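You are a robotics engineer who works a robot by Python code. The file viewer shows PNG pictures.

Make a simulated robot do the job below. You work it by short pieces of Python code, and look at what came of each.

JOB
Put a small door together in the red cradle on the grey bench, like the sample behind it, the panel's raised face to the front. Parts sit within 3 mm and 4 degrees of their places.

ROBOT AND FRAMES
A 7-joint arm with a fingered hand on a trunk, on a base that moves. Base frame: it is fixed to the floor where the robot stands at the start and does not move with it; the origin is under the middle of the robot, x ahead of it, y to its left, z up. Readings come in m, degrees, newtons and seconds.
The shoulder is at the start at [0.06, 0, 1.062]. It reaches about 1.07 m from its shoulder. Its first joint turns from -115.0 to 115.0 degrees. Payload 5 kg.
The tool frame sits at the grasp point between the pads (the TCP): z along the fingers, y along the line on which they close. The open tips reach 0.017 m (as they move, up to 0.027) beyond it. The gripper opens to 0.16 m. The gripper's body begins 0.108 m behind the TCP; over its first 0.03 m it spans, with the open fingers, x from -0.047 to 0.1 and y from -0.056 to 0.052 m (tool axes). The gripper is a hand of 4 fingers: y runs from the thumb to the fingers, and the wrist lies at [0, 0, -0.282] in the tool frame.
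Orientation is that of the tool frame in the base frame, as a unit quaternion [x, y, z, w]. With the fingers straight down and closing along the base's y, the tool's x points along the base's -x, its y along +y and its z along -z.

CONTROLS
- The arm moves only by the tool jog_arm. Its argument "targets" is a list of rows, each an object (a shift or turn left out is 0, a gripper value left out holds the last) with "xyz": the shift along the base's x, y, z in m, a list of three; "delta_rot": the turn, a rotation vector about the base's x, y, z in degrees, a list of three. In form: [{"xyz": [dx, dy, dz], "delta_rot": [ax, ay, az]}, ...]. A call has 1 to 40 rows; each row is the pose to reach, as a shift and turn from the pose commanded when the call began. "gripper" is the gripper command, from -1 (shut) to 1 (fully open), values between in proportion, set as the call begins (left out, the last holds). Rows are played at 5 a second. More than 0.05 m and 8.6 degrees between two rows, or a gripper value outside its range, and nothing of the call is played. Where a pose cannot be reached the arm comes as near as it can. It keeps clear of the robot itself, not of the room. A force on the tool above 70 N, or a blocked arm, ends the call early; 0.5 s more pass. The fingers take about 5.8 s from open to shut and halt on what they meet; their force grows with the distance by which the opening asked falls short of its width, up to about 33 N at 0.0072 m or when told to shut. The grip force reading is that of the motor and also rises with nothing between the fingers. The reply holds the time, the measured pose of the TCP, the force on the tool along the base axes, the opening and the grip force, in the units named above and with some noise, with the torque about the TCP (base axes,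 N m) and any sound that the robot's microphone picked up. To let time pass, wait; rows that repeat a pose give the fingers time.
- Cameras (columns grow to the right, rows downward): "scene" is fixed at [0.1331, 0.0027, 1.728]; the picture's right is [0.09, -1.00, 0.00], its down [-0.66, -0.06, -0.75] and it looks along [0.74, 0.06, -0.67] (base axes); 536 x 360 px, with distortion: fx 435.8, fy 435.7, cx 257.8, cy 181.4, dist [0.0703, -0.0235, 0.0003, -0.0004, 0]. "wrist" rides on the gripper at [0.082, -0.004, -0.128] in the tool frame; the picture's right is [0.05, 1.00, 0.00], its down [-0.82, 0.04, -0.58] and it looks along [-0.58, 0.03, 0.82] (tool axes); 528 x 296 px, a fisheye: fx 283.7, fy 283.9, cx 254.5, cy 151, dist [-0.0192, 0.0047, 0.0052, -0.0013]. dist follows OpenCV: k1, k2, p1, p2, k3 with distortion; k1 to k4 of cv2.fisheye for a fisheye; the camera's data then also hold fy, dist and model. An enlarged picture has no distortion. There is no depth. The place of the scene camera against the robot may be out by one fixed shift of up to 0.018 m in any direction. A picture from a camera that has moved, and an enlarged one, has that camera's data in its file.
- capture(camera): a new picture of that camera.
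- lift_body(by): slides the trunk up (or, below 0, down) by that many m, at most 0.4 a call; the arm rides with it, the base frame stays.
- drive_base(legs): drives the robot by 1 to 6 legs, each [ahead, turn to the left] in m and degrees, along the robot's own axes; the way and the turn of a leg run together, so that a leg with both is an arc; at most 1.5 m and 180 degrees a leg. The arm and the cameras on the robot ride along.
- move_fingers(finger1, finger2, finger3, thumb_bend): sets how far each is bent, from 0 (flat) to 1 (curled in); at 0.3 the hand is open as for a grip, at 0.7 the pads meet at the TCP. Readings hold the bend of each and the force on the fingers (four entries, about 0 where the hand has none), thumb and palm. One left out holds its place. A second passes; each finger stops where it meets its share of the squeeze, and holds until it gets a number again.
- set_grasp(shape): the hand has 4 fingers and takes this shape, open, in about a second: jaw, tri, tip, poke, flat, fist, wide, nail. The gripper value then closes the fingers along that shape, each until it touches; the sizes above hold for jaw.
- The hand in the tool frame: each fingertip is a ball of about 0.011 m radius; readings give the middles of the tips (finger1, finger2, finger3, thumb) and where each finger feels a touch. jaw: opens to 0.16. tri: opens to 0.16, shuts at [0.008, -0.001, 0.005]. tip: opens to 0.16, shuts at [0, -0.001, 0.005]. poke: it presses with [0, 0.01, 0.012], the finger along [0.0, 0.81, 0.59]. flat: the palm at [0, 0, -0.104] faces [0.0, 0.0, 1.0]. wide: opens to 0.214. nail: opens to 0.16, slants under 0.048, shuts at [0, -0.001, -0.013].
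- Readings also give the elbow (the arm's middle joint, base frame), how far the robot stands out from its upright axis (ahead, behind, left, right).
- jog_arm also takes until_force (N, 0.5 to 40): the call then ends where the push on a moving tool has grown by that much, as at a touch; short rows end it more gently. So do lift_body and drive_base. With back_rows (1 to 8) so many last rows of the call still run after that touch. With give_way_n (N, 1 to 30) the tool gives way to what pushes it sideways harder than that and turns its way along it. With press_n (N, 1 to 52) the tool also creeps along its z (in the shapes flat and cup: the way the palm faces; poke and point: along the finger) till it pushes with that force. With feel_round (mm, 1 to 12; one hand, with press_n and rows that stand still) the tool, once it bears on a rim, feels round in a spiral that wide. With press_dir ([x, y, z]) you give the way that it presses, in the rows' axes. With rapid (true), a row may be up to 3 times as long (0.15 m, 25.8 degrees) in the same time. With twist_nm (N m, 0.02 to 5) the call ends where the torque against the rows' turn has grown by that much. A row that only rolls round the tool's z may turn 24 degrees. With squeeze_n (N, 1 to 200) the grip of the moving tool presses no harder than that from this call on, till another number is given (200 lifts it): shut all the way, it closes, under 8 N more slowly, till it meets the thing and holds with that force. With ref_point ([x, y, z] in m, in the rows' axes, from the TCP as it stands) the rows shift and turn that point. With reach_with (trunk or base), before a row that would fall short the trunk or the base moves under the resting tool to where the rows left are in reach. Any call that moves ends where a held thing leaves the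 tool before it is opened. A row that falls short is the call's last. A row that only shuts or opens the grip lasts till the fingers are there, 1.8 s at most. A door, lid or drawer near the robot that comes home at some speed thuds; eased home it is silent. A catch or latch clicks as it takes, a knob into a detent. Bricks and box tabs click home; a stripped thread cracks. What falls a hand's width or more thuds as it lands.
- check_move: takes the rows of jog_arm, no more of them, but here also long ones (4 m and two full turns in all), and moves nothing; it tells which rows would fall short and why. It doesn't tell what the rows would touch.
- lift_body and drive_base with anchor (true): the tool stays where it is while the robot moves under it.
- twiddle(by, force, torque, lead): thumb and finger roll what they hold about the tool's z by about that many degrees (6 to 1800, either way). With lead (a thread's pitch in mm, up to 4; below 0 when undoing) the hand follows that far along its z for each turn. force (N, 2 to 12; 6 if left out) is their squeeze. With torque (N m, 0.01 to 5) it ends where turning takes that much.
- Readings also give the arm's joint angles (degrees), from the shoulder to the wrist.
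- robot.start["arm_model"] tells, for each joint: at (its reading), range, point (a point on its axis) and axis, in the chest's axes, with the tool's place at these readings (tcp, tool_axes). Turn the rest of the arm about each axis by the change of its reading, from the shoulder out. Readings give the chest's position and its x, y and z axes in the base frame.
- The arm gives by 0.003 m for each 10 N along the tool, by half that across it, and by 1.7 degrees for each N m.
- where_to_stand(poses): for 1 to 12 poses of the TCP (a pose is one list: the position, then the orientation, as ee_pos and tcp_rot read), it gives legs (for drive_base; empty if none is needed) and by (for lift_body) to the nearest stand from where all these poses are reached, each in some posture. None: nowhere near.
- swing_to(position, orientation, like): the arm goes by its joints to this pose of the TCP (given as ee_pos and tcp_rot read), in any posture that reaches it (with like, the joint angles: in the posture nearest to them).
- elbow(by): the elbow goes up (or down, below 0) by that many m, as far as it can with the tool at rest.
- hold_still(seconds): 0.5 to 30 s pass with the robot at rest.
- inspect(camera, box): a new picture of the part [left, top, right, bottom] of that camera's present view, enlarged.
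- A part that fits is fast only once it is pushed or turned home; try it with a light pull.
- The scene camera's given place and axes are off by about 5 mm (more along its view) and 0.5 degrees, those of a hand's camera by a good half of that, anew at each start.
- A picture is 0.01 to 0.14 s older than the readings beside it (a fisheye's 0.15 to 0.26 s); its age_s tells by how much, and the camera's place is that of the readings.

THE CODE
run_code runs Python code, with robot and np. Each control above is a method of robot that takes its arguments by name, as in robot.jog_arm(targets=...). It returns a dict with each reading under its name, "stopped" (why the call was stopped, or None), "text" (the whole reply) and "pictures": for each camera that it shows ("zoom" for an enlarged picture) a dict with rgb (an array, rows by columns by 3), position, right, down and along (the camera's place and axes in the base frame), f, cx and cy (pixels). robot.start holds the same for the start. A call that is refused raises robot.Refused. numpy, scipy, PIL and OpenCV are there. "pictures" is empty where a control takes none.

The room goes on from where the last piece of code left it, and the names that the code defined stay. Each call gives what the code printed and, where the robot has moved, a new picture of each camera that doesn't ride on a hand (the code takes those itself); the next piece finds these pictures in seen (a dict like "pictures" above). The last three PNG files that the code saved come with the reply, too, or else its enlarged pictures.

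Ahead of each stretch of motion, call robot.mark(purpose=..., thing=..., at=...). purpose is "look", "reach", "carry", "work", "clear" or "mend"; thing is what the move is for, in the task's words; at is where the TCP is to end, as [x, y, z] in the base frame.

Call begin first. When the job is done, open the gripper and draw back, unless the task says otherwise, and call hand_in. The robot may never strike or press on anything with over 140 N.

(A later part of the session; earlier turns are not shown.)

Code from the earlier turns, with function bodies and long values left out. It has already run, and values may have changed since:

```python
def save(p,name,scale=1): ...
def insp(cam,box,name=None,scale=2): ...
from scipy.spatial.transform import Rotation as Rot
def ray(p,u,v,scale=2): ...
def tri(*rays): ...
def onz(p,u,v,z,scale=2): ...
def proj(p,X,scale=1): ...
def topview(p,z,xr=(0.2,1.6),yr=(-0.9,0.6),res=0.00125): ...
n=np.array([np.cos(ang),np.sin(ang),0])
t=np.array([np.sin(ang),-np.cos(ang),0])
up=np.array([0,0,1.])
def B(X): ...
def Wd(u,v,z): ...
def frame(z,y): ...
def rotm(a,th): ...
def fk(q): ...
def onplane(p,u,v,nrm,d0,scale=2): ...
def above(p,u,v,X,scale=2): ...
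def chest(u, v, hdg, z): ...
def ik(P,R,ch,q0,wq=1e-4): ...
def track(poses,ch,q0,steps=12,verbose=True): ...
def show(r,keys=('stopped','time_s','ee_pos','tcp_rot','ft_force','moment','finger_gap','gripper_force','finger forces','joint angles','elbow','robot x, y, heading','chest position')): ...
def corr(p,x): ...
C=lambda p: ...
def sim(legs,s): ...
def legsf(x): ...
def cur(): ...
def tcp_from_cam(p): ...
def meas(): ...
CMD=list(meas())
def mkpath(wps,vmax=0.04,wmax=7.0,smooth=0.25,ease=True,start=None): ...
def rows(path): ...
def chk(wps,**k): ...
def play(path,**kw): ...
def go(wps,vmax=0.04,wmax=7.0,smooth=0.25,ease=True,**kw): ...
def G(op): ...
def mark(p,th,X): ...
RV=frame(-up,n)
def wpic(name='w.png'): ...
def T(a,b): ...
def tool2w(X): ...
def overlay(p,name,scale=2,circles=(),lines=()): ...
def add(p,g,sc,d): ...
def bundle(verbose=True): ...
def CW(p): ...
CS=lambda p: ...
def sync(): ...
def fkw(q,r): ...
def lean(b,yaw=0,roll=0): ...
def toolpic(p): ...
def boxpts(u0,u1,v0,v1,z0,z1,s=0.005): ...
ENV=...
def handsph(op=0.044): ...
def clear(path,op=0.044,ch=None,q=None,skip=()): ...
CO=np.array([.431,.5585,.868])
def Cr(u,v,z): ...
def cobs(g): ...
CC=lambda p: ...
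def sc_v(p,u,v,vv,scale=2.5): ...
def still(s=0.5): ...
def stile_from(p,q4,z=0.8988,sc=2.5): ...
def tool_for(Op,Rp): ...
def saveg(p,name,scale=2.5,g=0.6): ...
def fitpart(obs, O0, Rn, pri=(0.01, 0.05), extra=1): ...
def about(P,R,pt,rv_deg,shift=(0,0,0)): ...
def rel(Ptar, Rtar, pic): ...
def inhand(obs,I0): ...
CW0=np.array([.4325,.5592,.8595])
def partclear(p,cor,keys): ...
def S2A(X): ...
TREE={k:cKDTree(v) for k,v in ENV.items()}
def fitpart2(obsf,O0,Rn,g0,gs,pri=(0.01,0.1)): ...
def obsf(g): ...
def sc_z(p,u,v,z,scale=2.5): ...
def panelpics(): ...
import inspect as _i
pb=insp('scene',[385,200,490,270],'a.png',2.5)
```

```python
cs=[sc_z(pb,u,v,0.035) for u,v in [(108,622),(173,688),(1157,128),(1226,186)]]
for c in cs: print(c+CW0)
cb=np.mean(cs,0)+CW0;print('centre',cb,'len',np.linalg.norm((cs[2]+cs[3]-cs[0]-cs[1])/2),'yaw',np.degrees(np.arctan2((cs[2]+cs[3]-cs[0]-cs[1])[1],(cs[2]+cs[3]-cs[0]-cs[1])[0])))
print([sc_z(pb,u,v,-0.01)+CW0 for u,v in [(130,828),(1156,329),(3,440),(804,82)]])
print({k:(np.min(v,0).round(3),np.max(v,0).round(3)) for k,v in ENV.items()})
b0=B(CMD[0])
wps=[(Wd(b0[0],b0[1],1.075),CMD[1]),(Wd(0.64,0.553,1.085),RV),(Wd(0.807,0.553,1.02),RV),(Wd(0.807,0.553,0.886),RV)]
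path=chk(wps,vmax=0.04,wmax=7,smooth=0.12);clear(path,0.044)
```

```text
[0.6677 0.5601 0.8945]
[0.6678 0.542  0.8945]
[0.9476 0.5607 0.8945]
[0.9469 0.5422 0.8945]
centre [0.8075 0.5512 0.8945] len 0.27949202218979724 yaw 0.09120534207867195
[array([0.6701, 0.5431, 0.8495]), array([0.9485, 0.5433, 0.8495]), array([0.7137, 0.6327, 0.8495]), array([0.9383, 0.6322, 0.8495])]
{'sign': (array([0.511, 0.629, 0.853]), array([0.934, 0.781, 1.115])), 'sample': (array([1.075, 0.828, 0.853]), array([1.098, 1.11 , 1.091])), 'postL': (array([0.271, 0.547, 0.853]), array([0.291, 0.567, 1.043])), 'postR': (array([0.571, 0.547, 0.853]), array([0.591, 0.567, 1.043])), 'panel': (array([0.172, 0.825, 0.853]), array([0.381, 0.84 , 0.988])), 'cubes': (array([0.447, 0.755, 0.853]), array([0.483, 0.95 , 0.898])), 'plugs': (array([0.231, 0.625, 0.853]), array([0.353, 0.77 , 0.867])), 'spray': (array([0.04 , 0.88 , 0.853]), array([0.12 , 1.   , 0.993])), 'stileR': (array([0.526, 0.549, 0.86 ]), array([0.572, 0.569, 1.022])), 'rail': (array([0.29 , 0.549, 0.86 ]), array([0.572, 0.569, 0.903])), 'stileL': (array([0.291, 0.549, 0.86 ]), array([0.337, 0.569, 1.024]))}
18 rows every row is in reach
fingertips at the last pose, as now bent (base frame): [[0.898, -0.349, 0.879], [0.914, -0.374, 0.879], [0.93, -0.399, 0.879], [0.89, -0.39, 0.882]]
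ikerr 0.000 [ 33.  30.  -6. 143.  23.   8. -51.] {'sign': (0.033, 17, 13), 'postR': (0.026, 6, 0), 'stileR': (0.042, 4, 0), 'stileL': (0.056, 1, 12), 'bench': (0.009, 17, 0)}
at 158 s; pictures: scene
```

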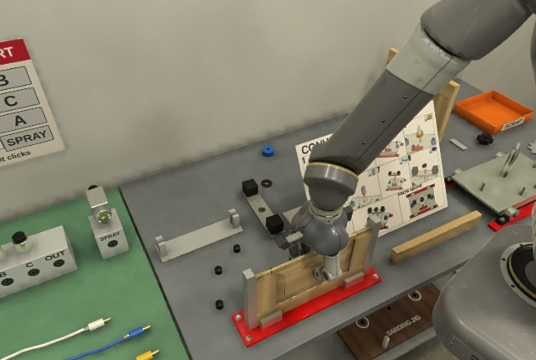

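```python
b0=B(CMD[0])
mark('clear','panel',Wd(b0[0],b0[1],1.08))
play([tuple(CMD)],gripper=G(0.046))
mark('reach','top rail',Wd(0.8075,0.552,0.885))
wps=[(Wd(b0[0],b0[1]+0.001,1.085),CMD[1]),(Wd(0.64,0.553,1.09),RV),(Wd(0.8075,0.553,1.01),RV),(Wd(0.8075,0.553,0.945),RV)]
path=chk(wps,vmax=0.04,wmax=7,smooth=0.12);clear(path,0.046)
play(path)
still()
W9=wpic('a.png')
r1=insp('wrist',[205,150,305,225],'b.png',2.5)
r2=insp('scene',[220,205,400,335],'c.png',2.5)
```

```text
{'stopped': None, 'time_s': 159.1, 'mean force': [0.0, -0.17, 0.37], 'finger_gap': 0.0452, 'gripper_force': 0.0, 'bend': [0.59, 0.59, 0.59, 0.59], 'finger forces': [0.0, 0.1, 0.1, 0.0, 0.0, 0.0], 'fingertips': [[0.0289, 0.0331, 0.006], [-0.0004, 0.033, 0.0063], [-0.029, 0.0333, 0.0054], [-0.0003, -0.035, 0.0039]], 'joint angles': [-24.7, 18.8, 3.5, 136.1, -15.9, 26.8, 43.5], "joints allow a turn about the tool's z of": [240.0, -250.0]}
F [-0.3  0.8  0.6] M [0.03 0.03 0.  ] elbow [0.57  0.39  1.594] chest [0.691 0.209 1.239]
TCP [0.4322 0.5549 0.9726] err mm [ 0.3 -0.3 -0.3] deg [ 0.   -0.    0.01]
17 rows every row is in reach
fingertips at the last pose, as now bent (base frame): [[0.915, -0.339, 0.938], [0.931, -0.364, 0.938], [0.947, -0.389, 0.938], [0.874, -0.401, 0.94]]
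ikerr 0.000 [ 21.  20. -18. 144.  15.  20. -49.] {'postR': (0.032, 8, 12), 'stileR': (0.05, 5, 0), 'stileL': (0.056, 0, 12)}
{'stopped': None, 'time_s': 163.5, 'finger_gap': 0.046, 'gripper_force': 0.1, 'bend': [0.59, 0.58, 0.58, 0.59], 'finger forces': [0.0, 0.0, 0.0, 0.1, 0.0, 0.0], 'fingertips': [[0.0289, 0.0331, 0.006], [-0.0001, 0.0348, 0.0055], [-0.029, 0.0346, 0.0062], [-0.0002, -0.0369, 0.0046]], 'joint angles': [20.1, 20.5, -19.6, 144.2, 17.6, 20.3, -51.5], "joints allow a turn about the tool's z of": [290.0, -190.0]}
F [-0.2 -0.2 -0.4] M [0.   0.   0.02] elbow [0.709 0.437 1.588] chest [0.692 0.209 1.239]
TCP [0.8083 0.5537 0.9438] err mm [ 0.8  0.7 -1.2] deg [ 0.07 -0.15  0.07]
t 164.0 Fmean [-0.37  0.19 -0.13] M [-0.003  0.014  0.02 ] gap 0.046 [0.1, 0.0, 0.0, 0.1, 0.1, 0.0] TCP [0.8082 0.5535 0.944 ]
at 164 s; pictures: scene, a.png, b.png, c.png
```

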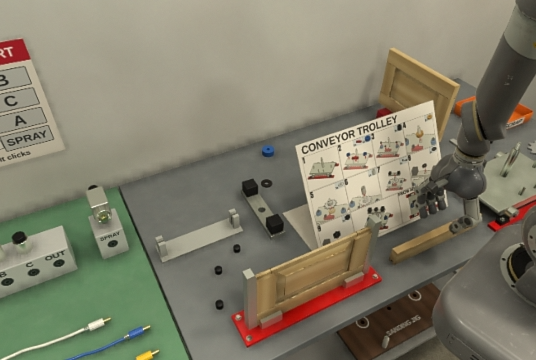

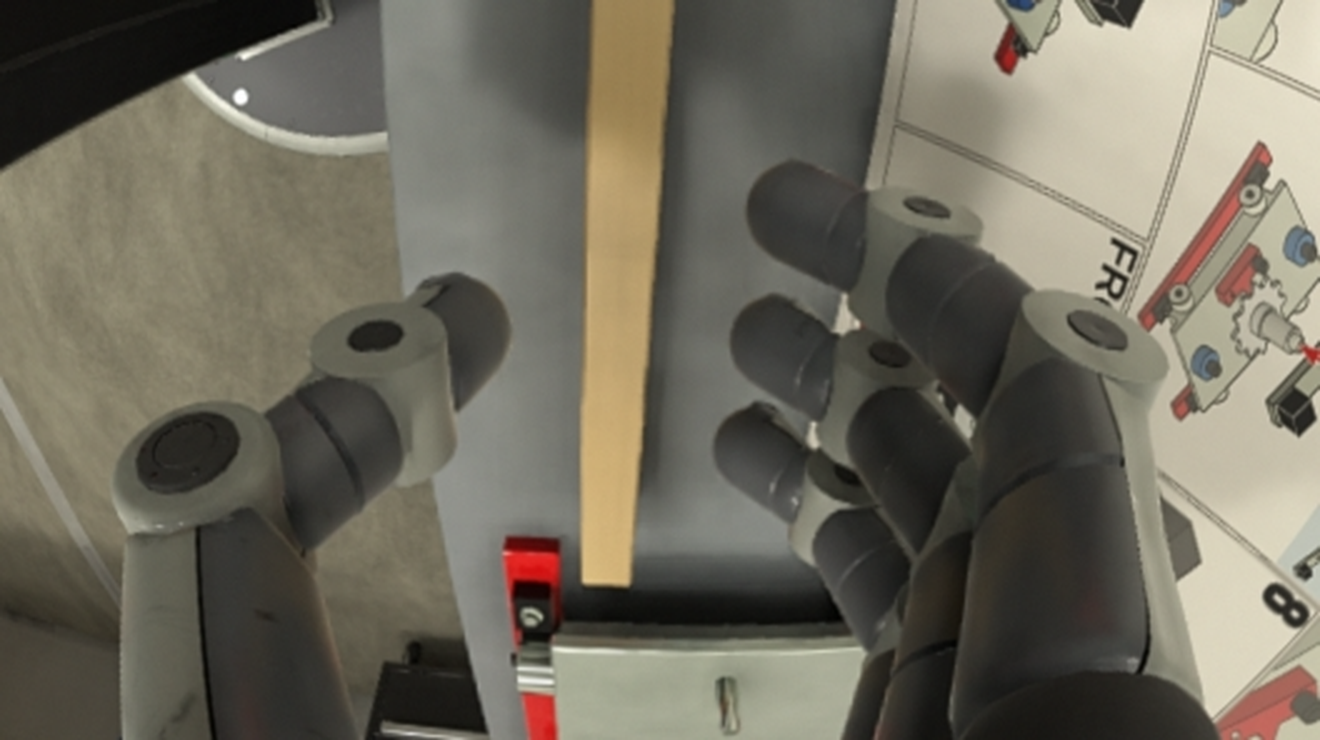

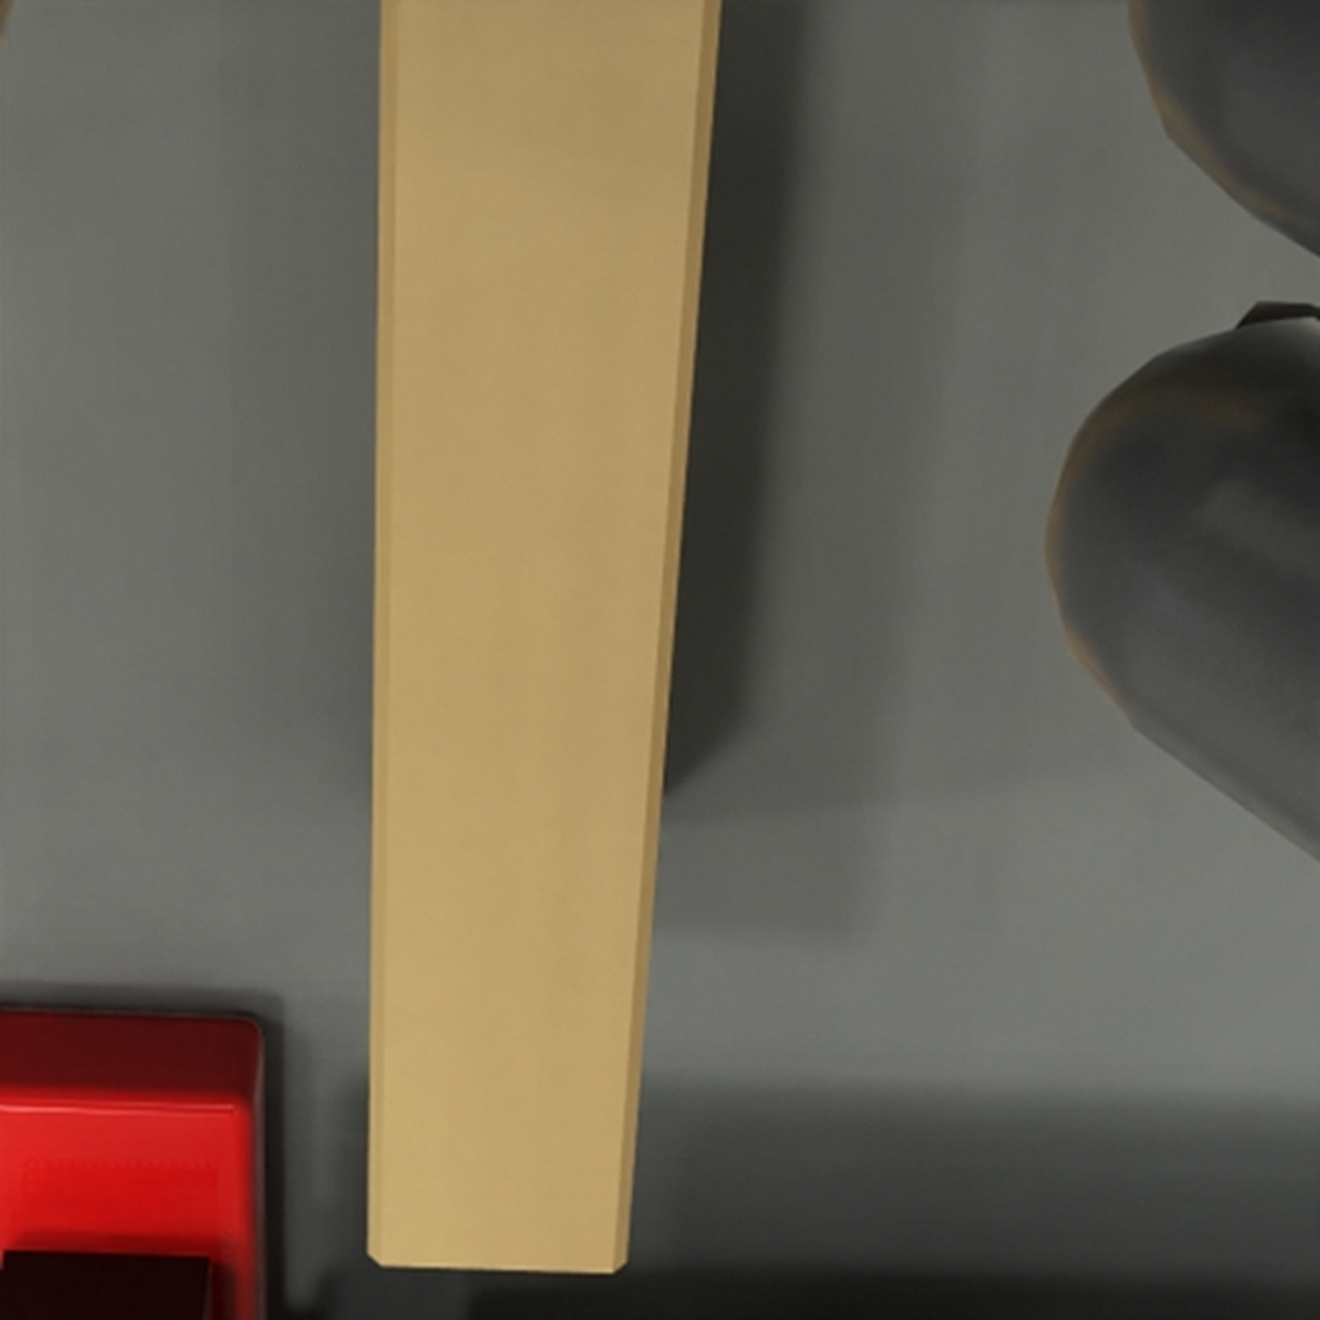

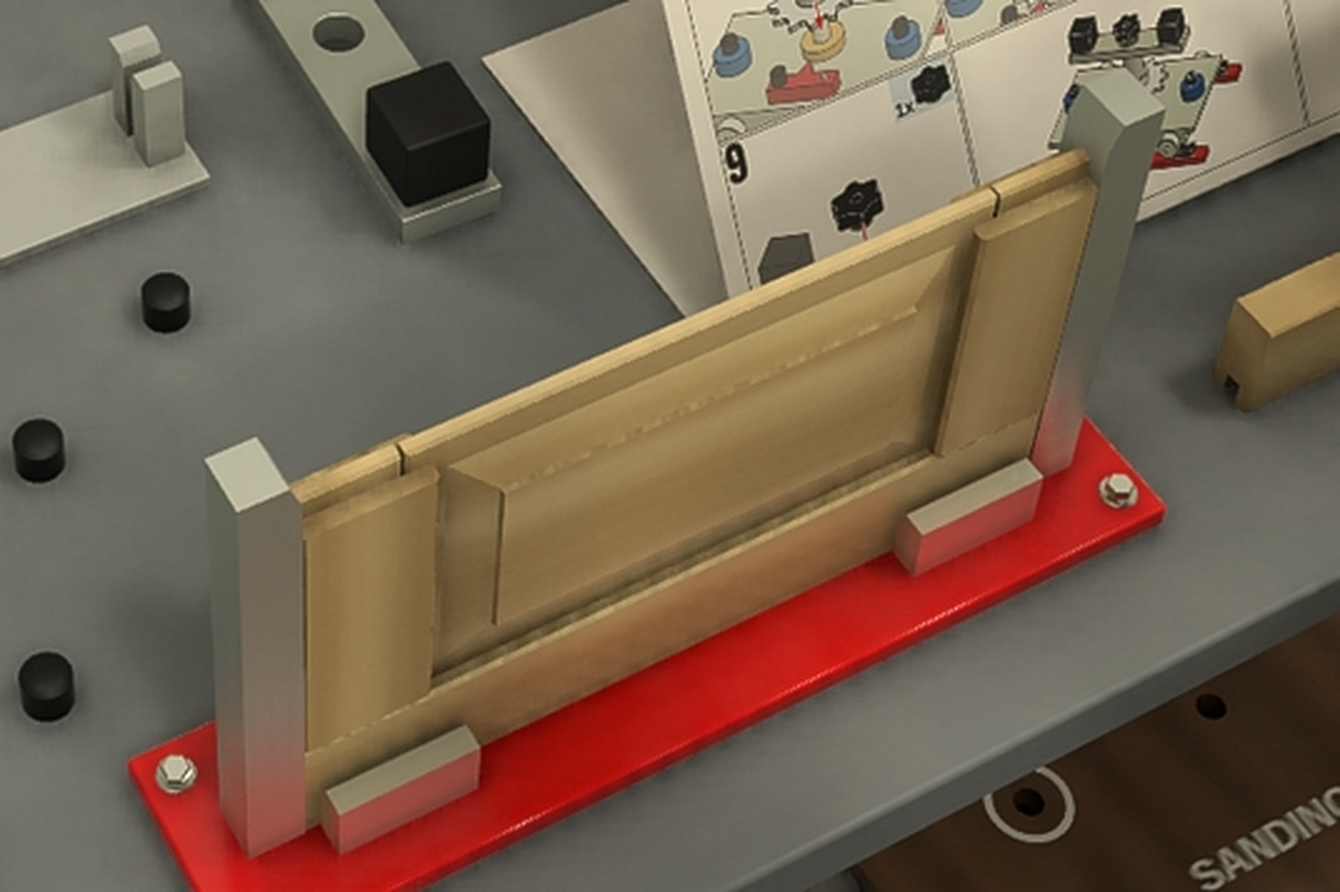

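```python
for u,v in [(368,1255),(627,1263),(382,2),(720,2)]: print(B(onz(CW(r1),u,v,0.8935,2.5)))
for u,v in [(592,2),(674,2)]: print(B(onz(CW(W9),u,v,0.8935,2.5)))
r3=insp('wrist',[100,0,430,10],'a.png',2.5)
r4=insp('scene',[365,35,475,135],'b.png',2.5)
```

```text
[0.9515 0.5438 0.8935]
[0.9513 0.5631 0.8935]
[0.8407 0.5436 0.8935]
[0.8396 0.5627 0.8935]
[0.7447 0.5432 0.8935]
[0.7437 0.5624 0.8935]
at 164 s; pictures: a.png, b.png
```

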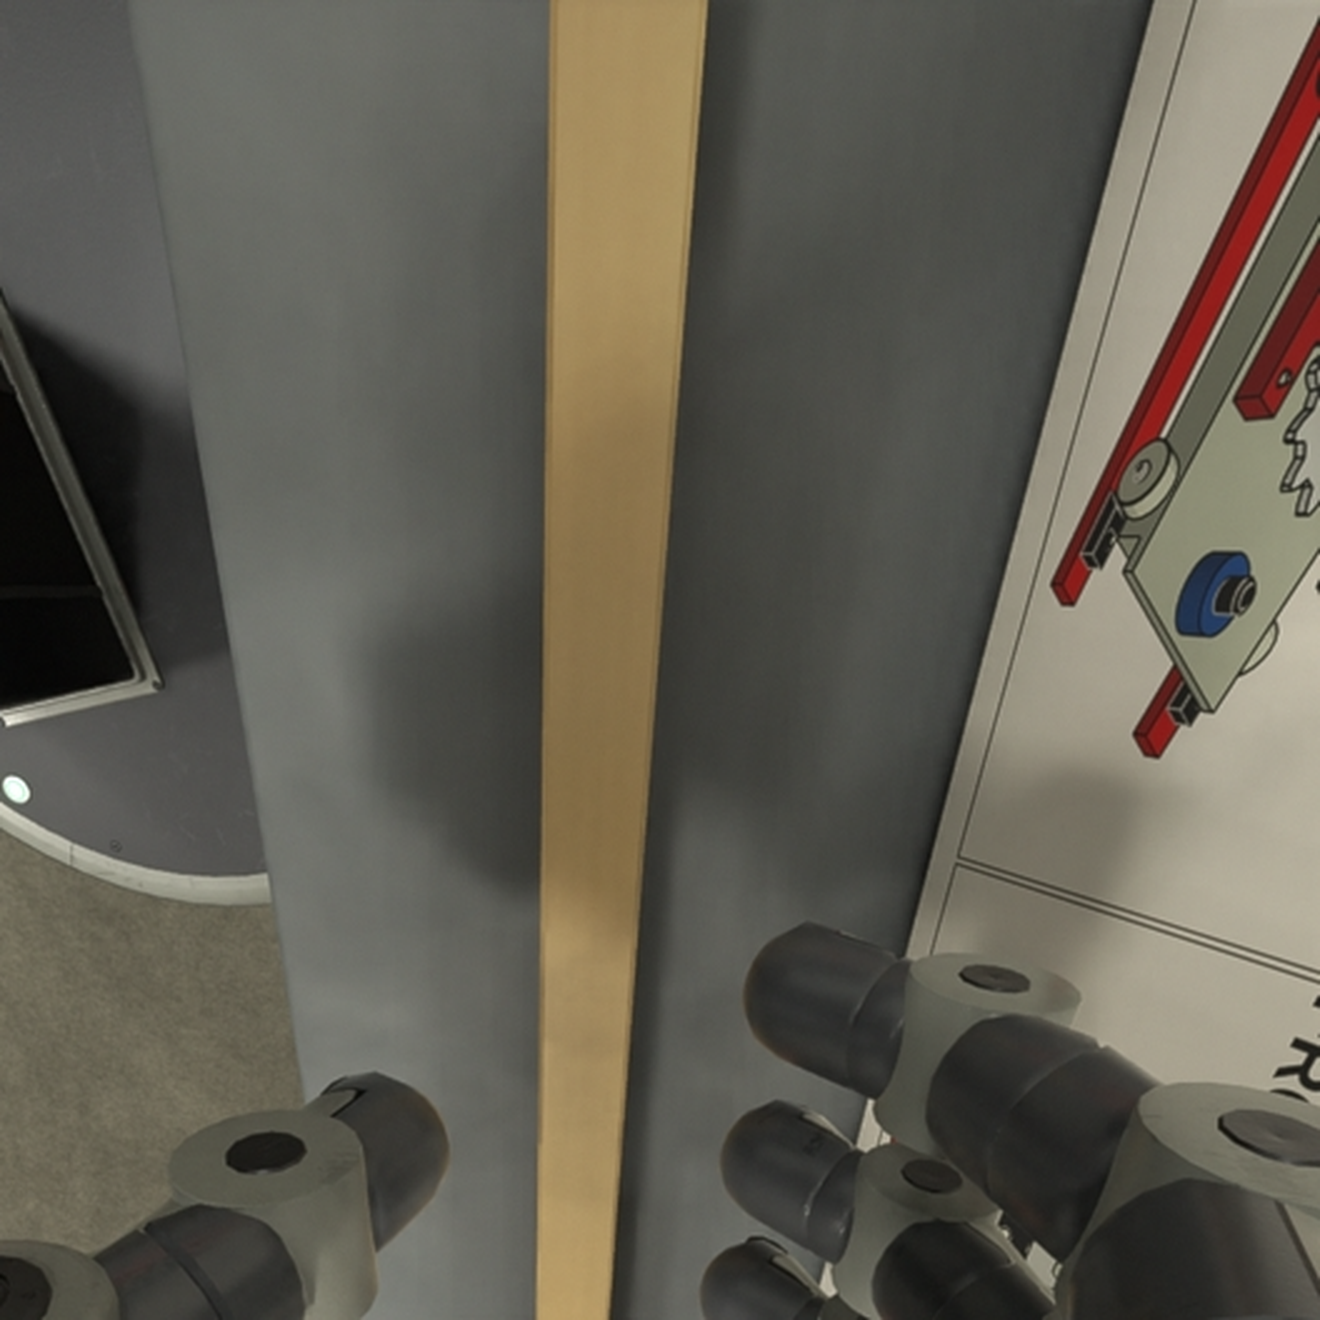

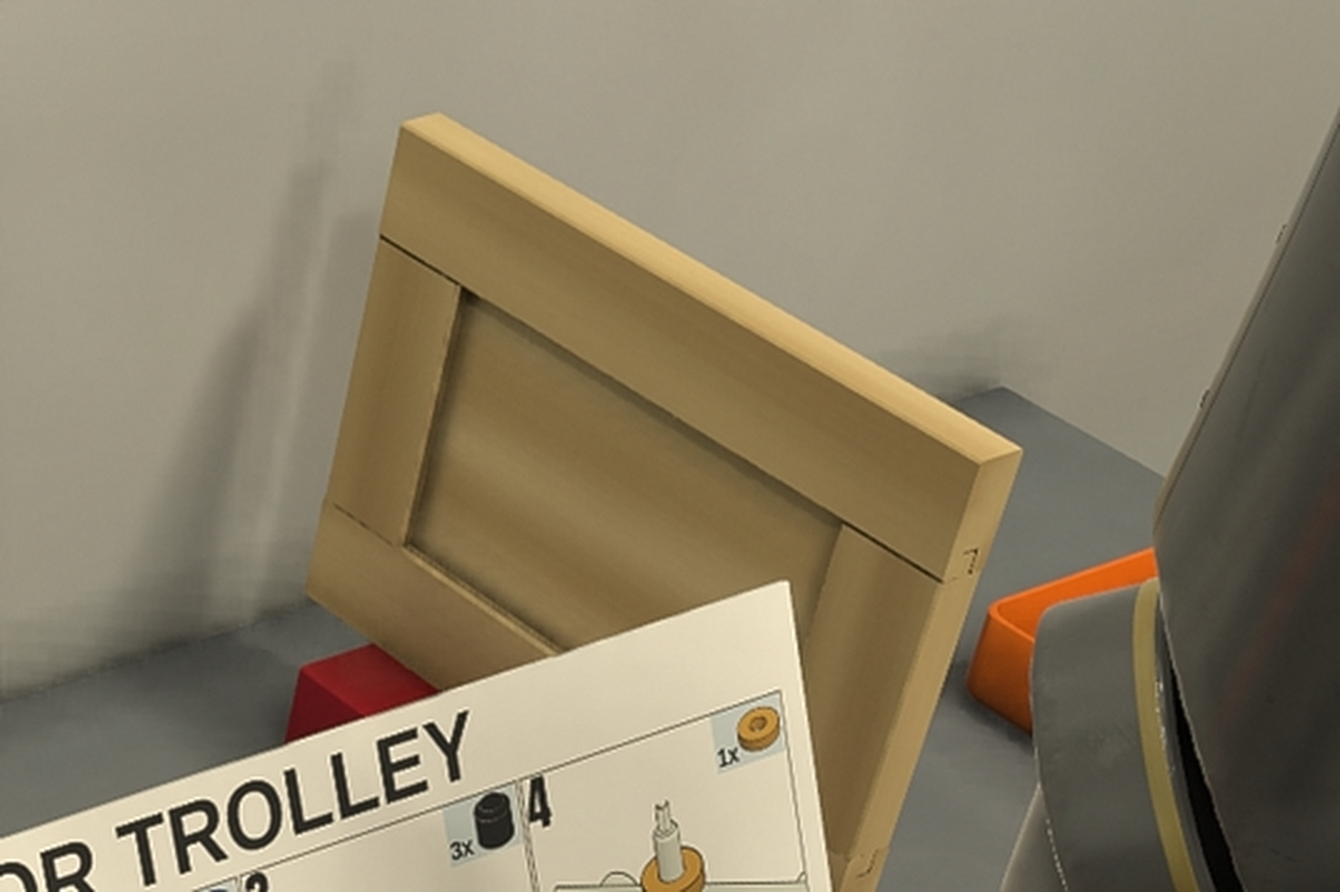

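```python
Pt,Rt=rel(Wd(0.809,0.5542,0.884),lean(0,0.15,0),r1)
mark('reach','top rail',Pt)
path=chk([(Pt,Rt)],vmax=0.02);clear(path,0.046)
r=play(path)
if r['stopped'] is None:
    play([tuple(CMD)],gripper=-1)
    still()
    s1=insp('wrist',[195,190,295,296],'a.png',2.5)
    s2=insp('scene',[385,190,490,270],'b.png',2.5)
    W10=wpic('c.png')
```

```text
4 rows every row is in reach
fingertips at the last pose, as now bent (base frame): [[0.916, -0.339, 0.878], [0.933, -0.364, 0.878], [0.949, -0.389, 0.878], [0.874, -0.402, 0.88]]
ikerr 0.000 [ 32.  31.  -7. 143.  27.   9. -55.] {'sign': (0.031, 3, 1), 'bench': (0.008, 3, 0)}
{'stopped': None, 'time_s': 165.2, 'finger_gap': 0.046, 'gripper_force': 0.0, 'bend': [0.59, 0.58, 0.58, 0.59], 'finger forces': [0.0, 0.0, 0.1, 0.1, 0.1, 0.0], 'fingertips': [[0.0289, 0.0331, 0.006], [-0.0001, 0.0348, 0.0055], [-0.029, 0.0346, 0.0062], [-0.0002, -0.0369, 0.0046]], 'joint angles': [32.5, 30.9, -6.8, 142.7, 27.5, 8.9, -56.3], "joints allow a turn about the tool's z of": [290.0, -210.0]}
F [ 0.3  1.4 -0.4] M [ 0.03 -0.02  0.03] elbow [0.754 0.488 1.55 ] chest [0.691 0.209 1.239]
TCP [0.8092 0.5546 0.8854] err mm [0.9 1.  0.4] deg [ 0.18  0.19 -0.  ]
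{'stopped': None, 'time_s': 167.5, 'mean force': [-0.03, 0.02, 0.07], 'finger_gap': 0.0155, 'gripper_force': 33.1, 'bend': [0.67, 0.67, 0.67, 0.66], 'finger forces': [10.2, 10.0, 10.2, 0.1, 30.6, 0.1], 'fingertips': [[0.0297, 0.0156, 0.0059], [-0.0001, 0.0162, 0.0063], [-0.0295, 0.0161, 0.0054], [0.0002, -0.0203, 0.0026]], 'touch': [[0.0297, 0.0093, 0.0049], [-0.0001, 0.0072, 0.0059], [-0.03, 0.0081, 0.0065], [-0.0001, -0.0106, 0.0043]], 'joint angles': [32.8, 31.0, -6.6, 142.7, 27.6, 8.7, -56.3], "joints allow a turn about the tool's z of": [290.0, -210.0]}
F [-0.4  0.3 -1.8] M [-0.01 -0.01 -0.01] elbow [0.755 0.484 1.551] chest [0.692 0.209 1.239]
TCP [0.8095 0.5553 0.8837] err mm [ 1.1  1.7 -1.3] deg [0.21 0.2  0.15]
t 168.0 Fmean [-0.25  0.23 -0.01] M [-0.014 -0.003  0.01 ] gap 0.0155 [10.2, 10.2, 10.4, 0.1, 30.6, 0.0] TCP [0.8095 0.5553 0.8837]
at 168 s; pictures: scene, a.png, b.png, c.png
```

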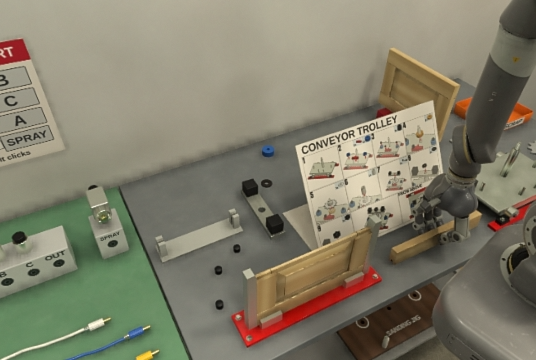

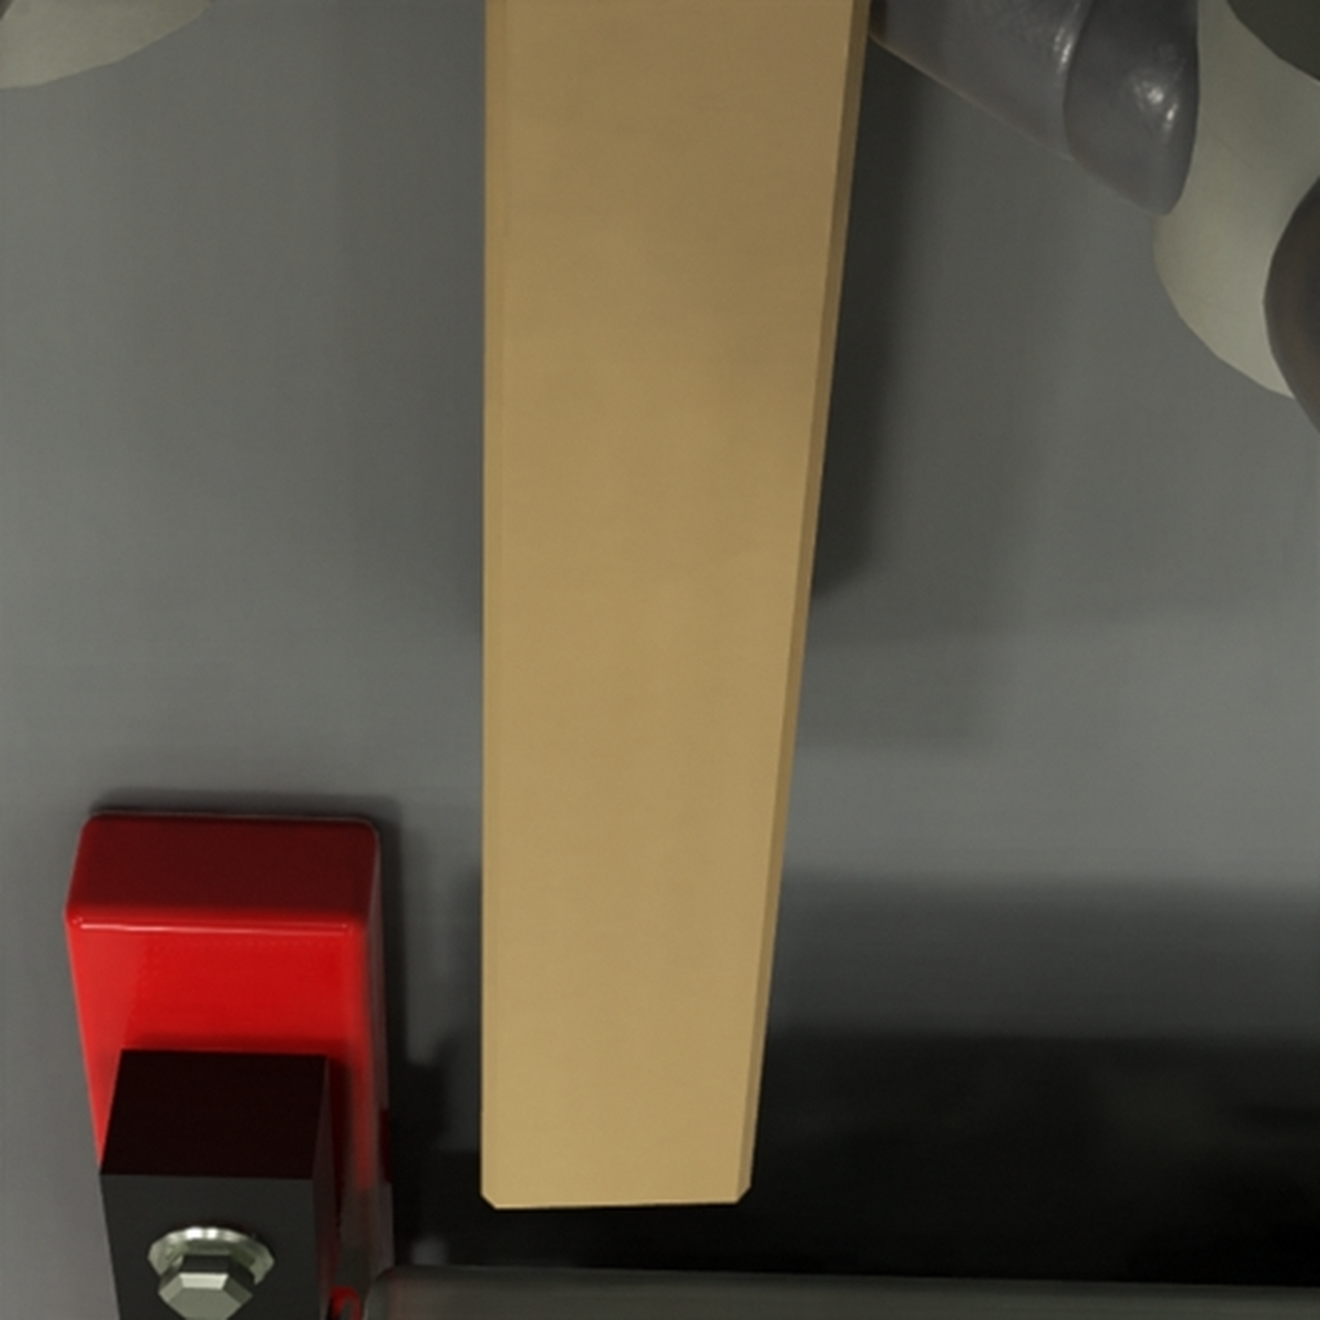

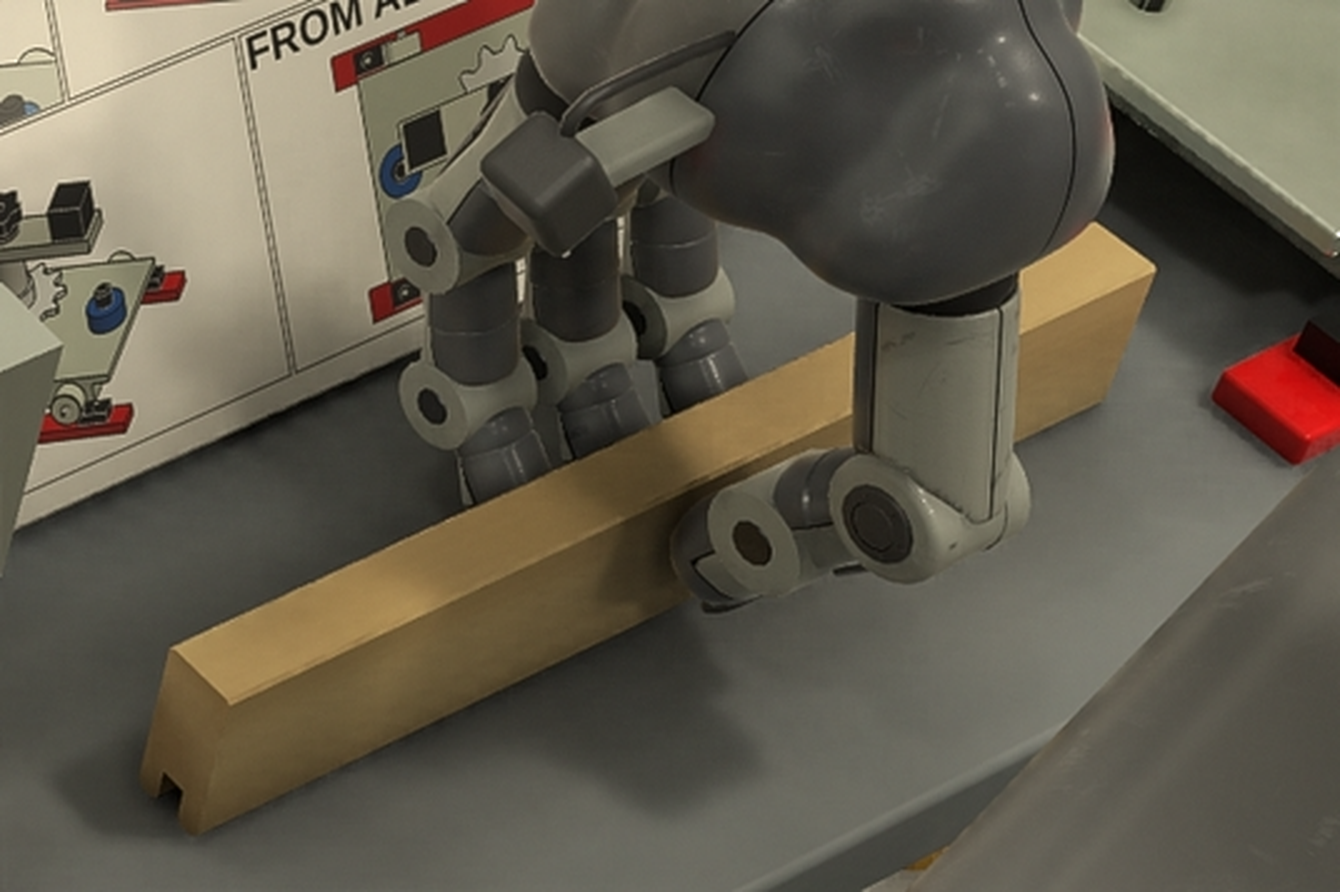

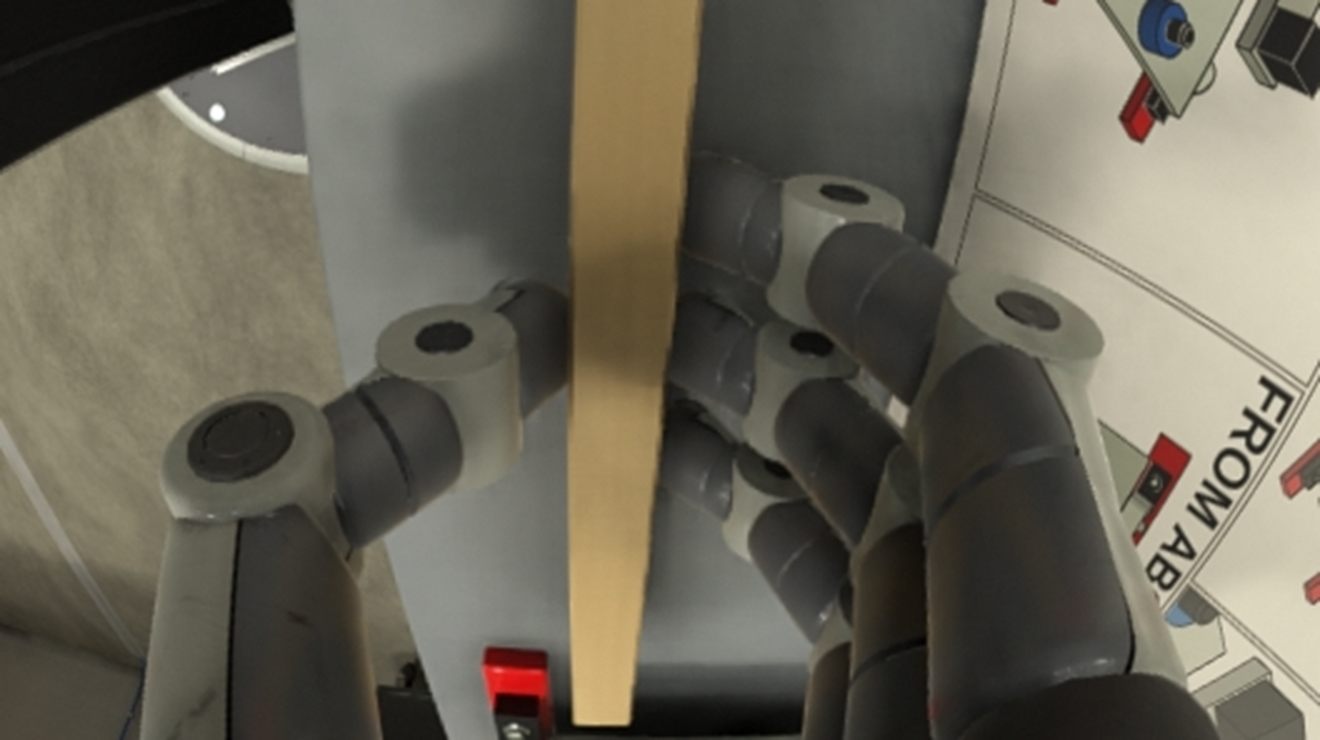

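```python
E=[B(onplane(CW(s1),u,v,t,0.9495,2.5)) for u,v in [(481,1193),(497,1208),(737,1202),(751,1187)]]
for e in E: print(e)
print('roll',np.degrees(np.arctan2(E[2][2]-E[1][2],E[2][1]-E[1][1])),np.degrees(np.arctan2(E[3][2]-E[0][2],E[3][1]-E[0][1])))
E0=[B(onplane(CW(r1),u,v,t,0.9495,2.5)) for u,v in [(368,1255),(381,1266),(613,1273),(627,1263)]]
for e in E0: print(e)
print('roll0',np.degrees(np.arctan2(E0[2][2]-E0[1][2],E0[2][1]-E0[1][1])))
for u,v in [(577,2),(704,2)]: print(B(onz(CW(W10),u,v,0.8945,2.5)))
# scene: left end face
for u,v in [(173,647),(230,705),(198,836),(141,778)]: print(B(onplane(CC(s2),u,v,t,0.668-0.0015,2.5))-CO+CW0)
for u,v in [(108,622),(173,688),(130,828),(65,762)]: print(B(onplane(CC(pb),u,v,t,0.668-0.0015,2.5))-CO+CW0)
```

```text
[0.9495 0.5462 0.8958]
[0.9495 0.5474 0.8968]
[0.9495 0.5643 0.8959]
[0.9495 0.5653 0.8948]
roll -3.0953407131024746 -2.959080245483083
[0.9495 0.5439 0.895 ]
[0.9495 0.5449 0.896 ]
[0.9495 0.562  0.8958]
[0.9495 0.563  0.8949]
roll0 -0.3849520244244874
[0.7408 0.546  0.8945]
[0.7397 0.5652 0.8945]
[0.668  0.5622 0.895 ]
[0.668  0.5439 0.8952]
[0.668  0.5414 0.8528]
[0.668  0.5601 0.8522]
[0.668  0.5603 0.8941]
[0.668  0.5421 0.8943]
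[0.668  0.5415 0.8526]
[0.668  0.5602 0.8519]
at 168 s; pictures: none, as the robot has not moved
```

```python
Pm,Rm=tcp_from_cam(s1)
Rp=Rot.from_rotvec(t*np.radians(-2.8))*Rot.from_matrix(np.stack([t,n,up],1))
INH=[Rm.inv().apply(Wd(0.8095,0.5534,0.851)-Pm),Rm.inv()*Rp]
cor=boxpts(-.14,.14,-.0095,.0095,0,.045)
RT=lean(0,0,3.0)
wps=[(Wd(0.805,0.556,0.99),lean(0,0,1.0)),(Wd(0.775,0.557,1.108),lean(0,0,2.0)),(Wd(0.45,0.559,1.108),RT),(Wd(0.4325,0.559,1.082),RT)]
path=chk(wps,vmax=0.035,smooth=0.12);clear(path,0.018);partclear(path,cor,['sign','postR','postL','stileR'])
print(np.array([B(p[0]) for p in path]))
```

```text
19 rows every row is in reach
fingertips at the last pose, as now bent (base frame): [[0.703, -0.029, 1.076], [0.719, -0.054, 1.076], [0.736, -0.079, 1.076], [0.689, -0.074, 1.077]]
ikerr 0.000 [-13.   5.  15. 132. -18.  48.  33.] {'sign': (0.045, 0, 1), 'postR': (0.048, 12, 18), 'bench': (0.017, 0, 0)}
{'sign': (0.068, 0), 'postR': (0.007, 18), 'postL': (0.006, 18), 'stileR': (0.027, 18)}
[[0.8081 0.5539 0.8938]
 [0.8073 0.5544 0.9177]
 [0.8062 0.5552 0.9521]
 [0.8036 0.5558 0.9864]
 [0.7973 0.5563 1.0203]
 [0.7891 0.5565 1.0524]
 [0.7797 0.5568 1.0849]
 [0.7598 0.5571 1.1043]
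 [0.7278 0.5573 1.108 ]
 [0.6946 0.5575 1.108 ]
 [0.6597 0.5577 1.108 ]
 [0.6247 0.5579 1.108 ]
 [0.5898 0.5581 1.108 ]
 [0.5566 0.5583 1.108 ]
 [0.5216 0.5586 1.108 ]
 [0.4867 0.5588 1.108 ]
 [0.4554 0.5589 1.1013]
 [0.4375 0.559  1.0893]
 [0.4325 0.559  1.082 ]]
at 168 s; pictures: scene
```

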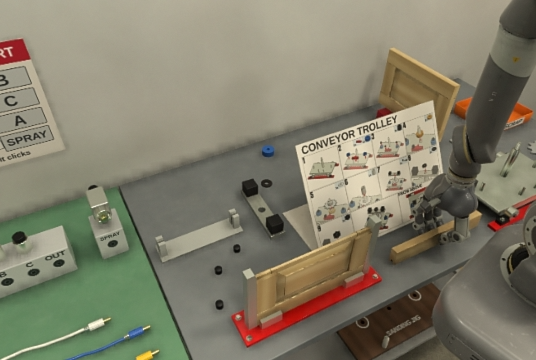

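```python
mark('carry','top rail',Wd(0.4325,0.559,1.047))
r=play(path)
still()
t1=insp('scene',[220,170,410,345],'a.png',2.5)
t2=insp('scene',[228,228,300,292],'b.png',2.5)
t3=insp('scene',[340,180,410,240],'c.png',2.5)
```

```text
{'stopped': None, 'time_s': 172.2, 'finger_gap': 0.0154, 'gripper_force': 32.5, 'bend': [0.67, 0.67, 0.67, 0.66], 'finger forces': [10.3, 10.0, 10.1, 0.0, 30.4, 0.1], 'fingertips': [[0.0297, 0.0156, 0.0059], [-0.0001, 0.0162, 0.0063], [-0.0295, 0.0161, 0.0054], [0.0002, -0.0203, 0.0026]], 'touch': [[0.0303, 0.0085, 0.005], [0.0001, 0.0083, 0.0068], [-0.0297, 0.008, 0.0057], [-0.0004, -0.0108, 0.0049]], 'joint angles': [-18.3, 4.7, 9.1, 132.2, -16.6, 47.8, 31.6], "joints allow a turn about the tool's z of": [140.0, -200.0]}
F [ 0.4  0.4 -2.6] M [-0.01  0.03  0.01] elbow [0.633 0.325 1.623] chest [0.691 0.209 1.239]
TCP [0.4338 0.5584 1.0811] err mm [ 1.3 -0.6 -0.9] deg [-0.12 -0.03  0.23]
t 172.7 Fmean [ 0.03  0.33 -1.36] M [0.047 0.017 0.01 ] gap 0.0154 [10.3, 10.0, 10.2, 0.1, 30.3, 0.0] TCP [0.4332 0.5586 1.0814]
at 173 s; pictures: scene, a.png, b.png, c.png
```

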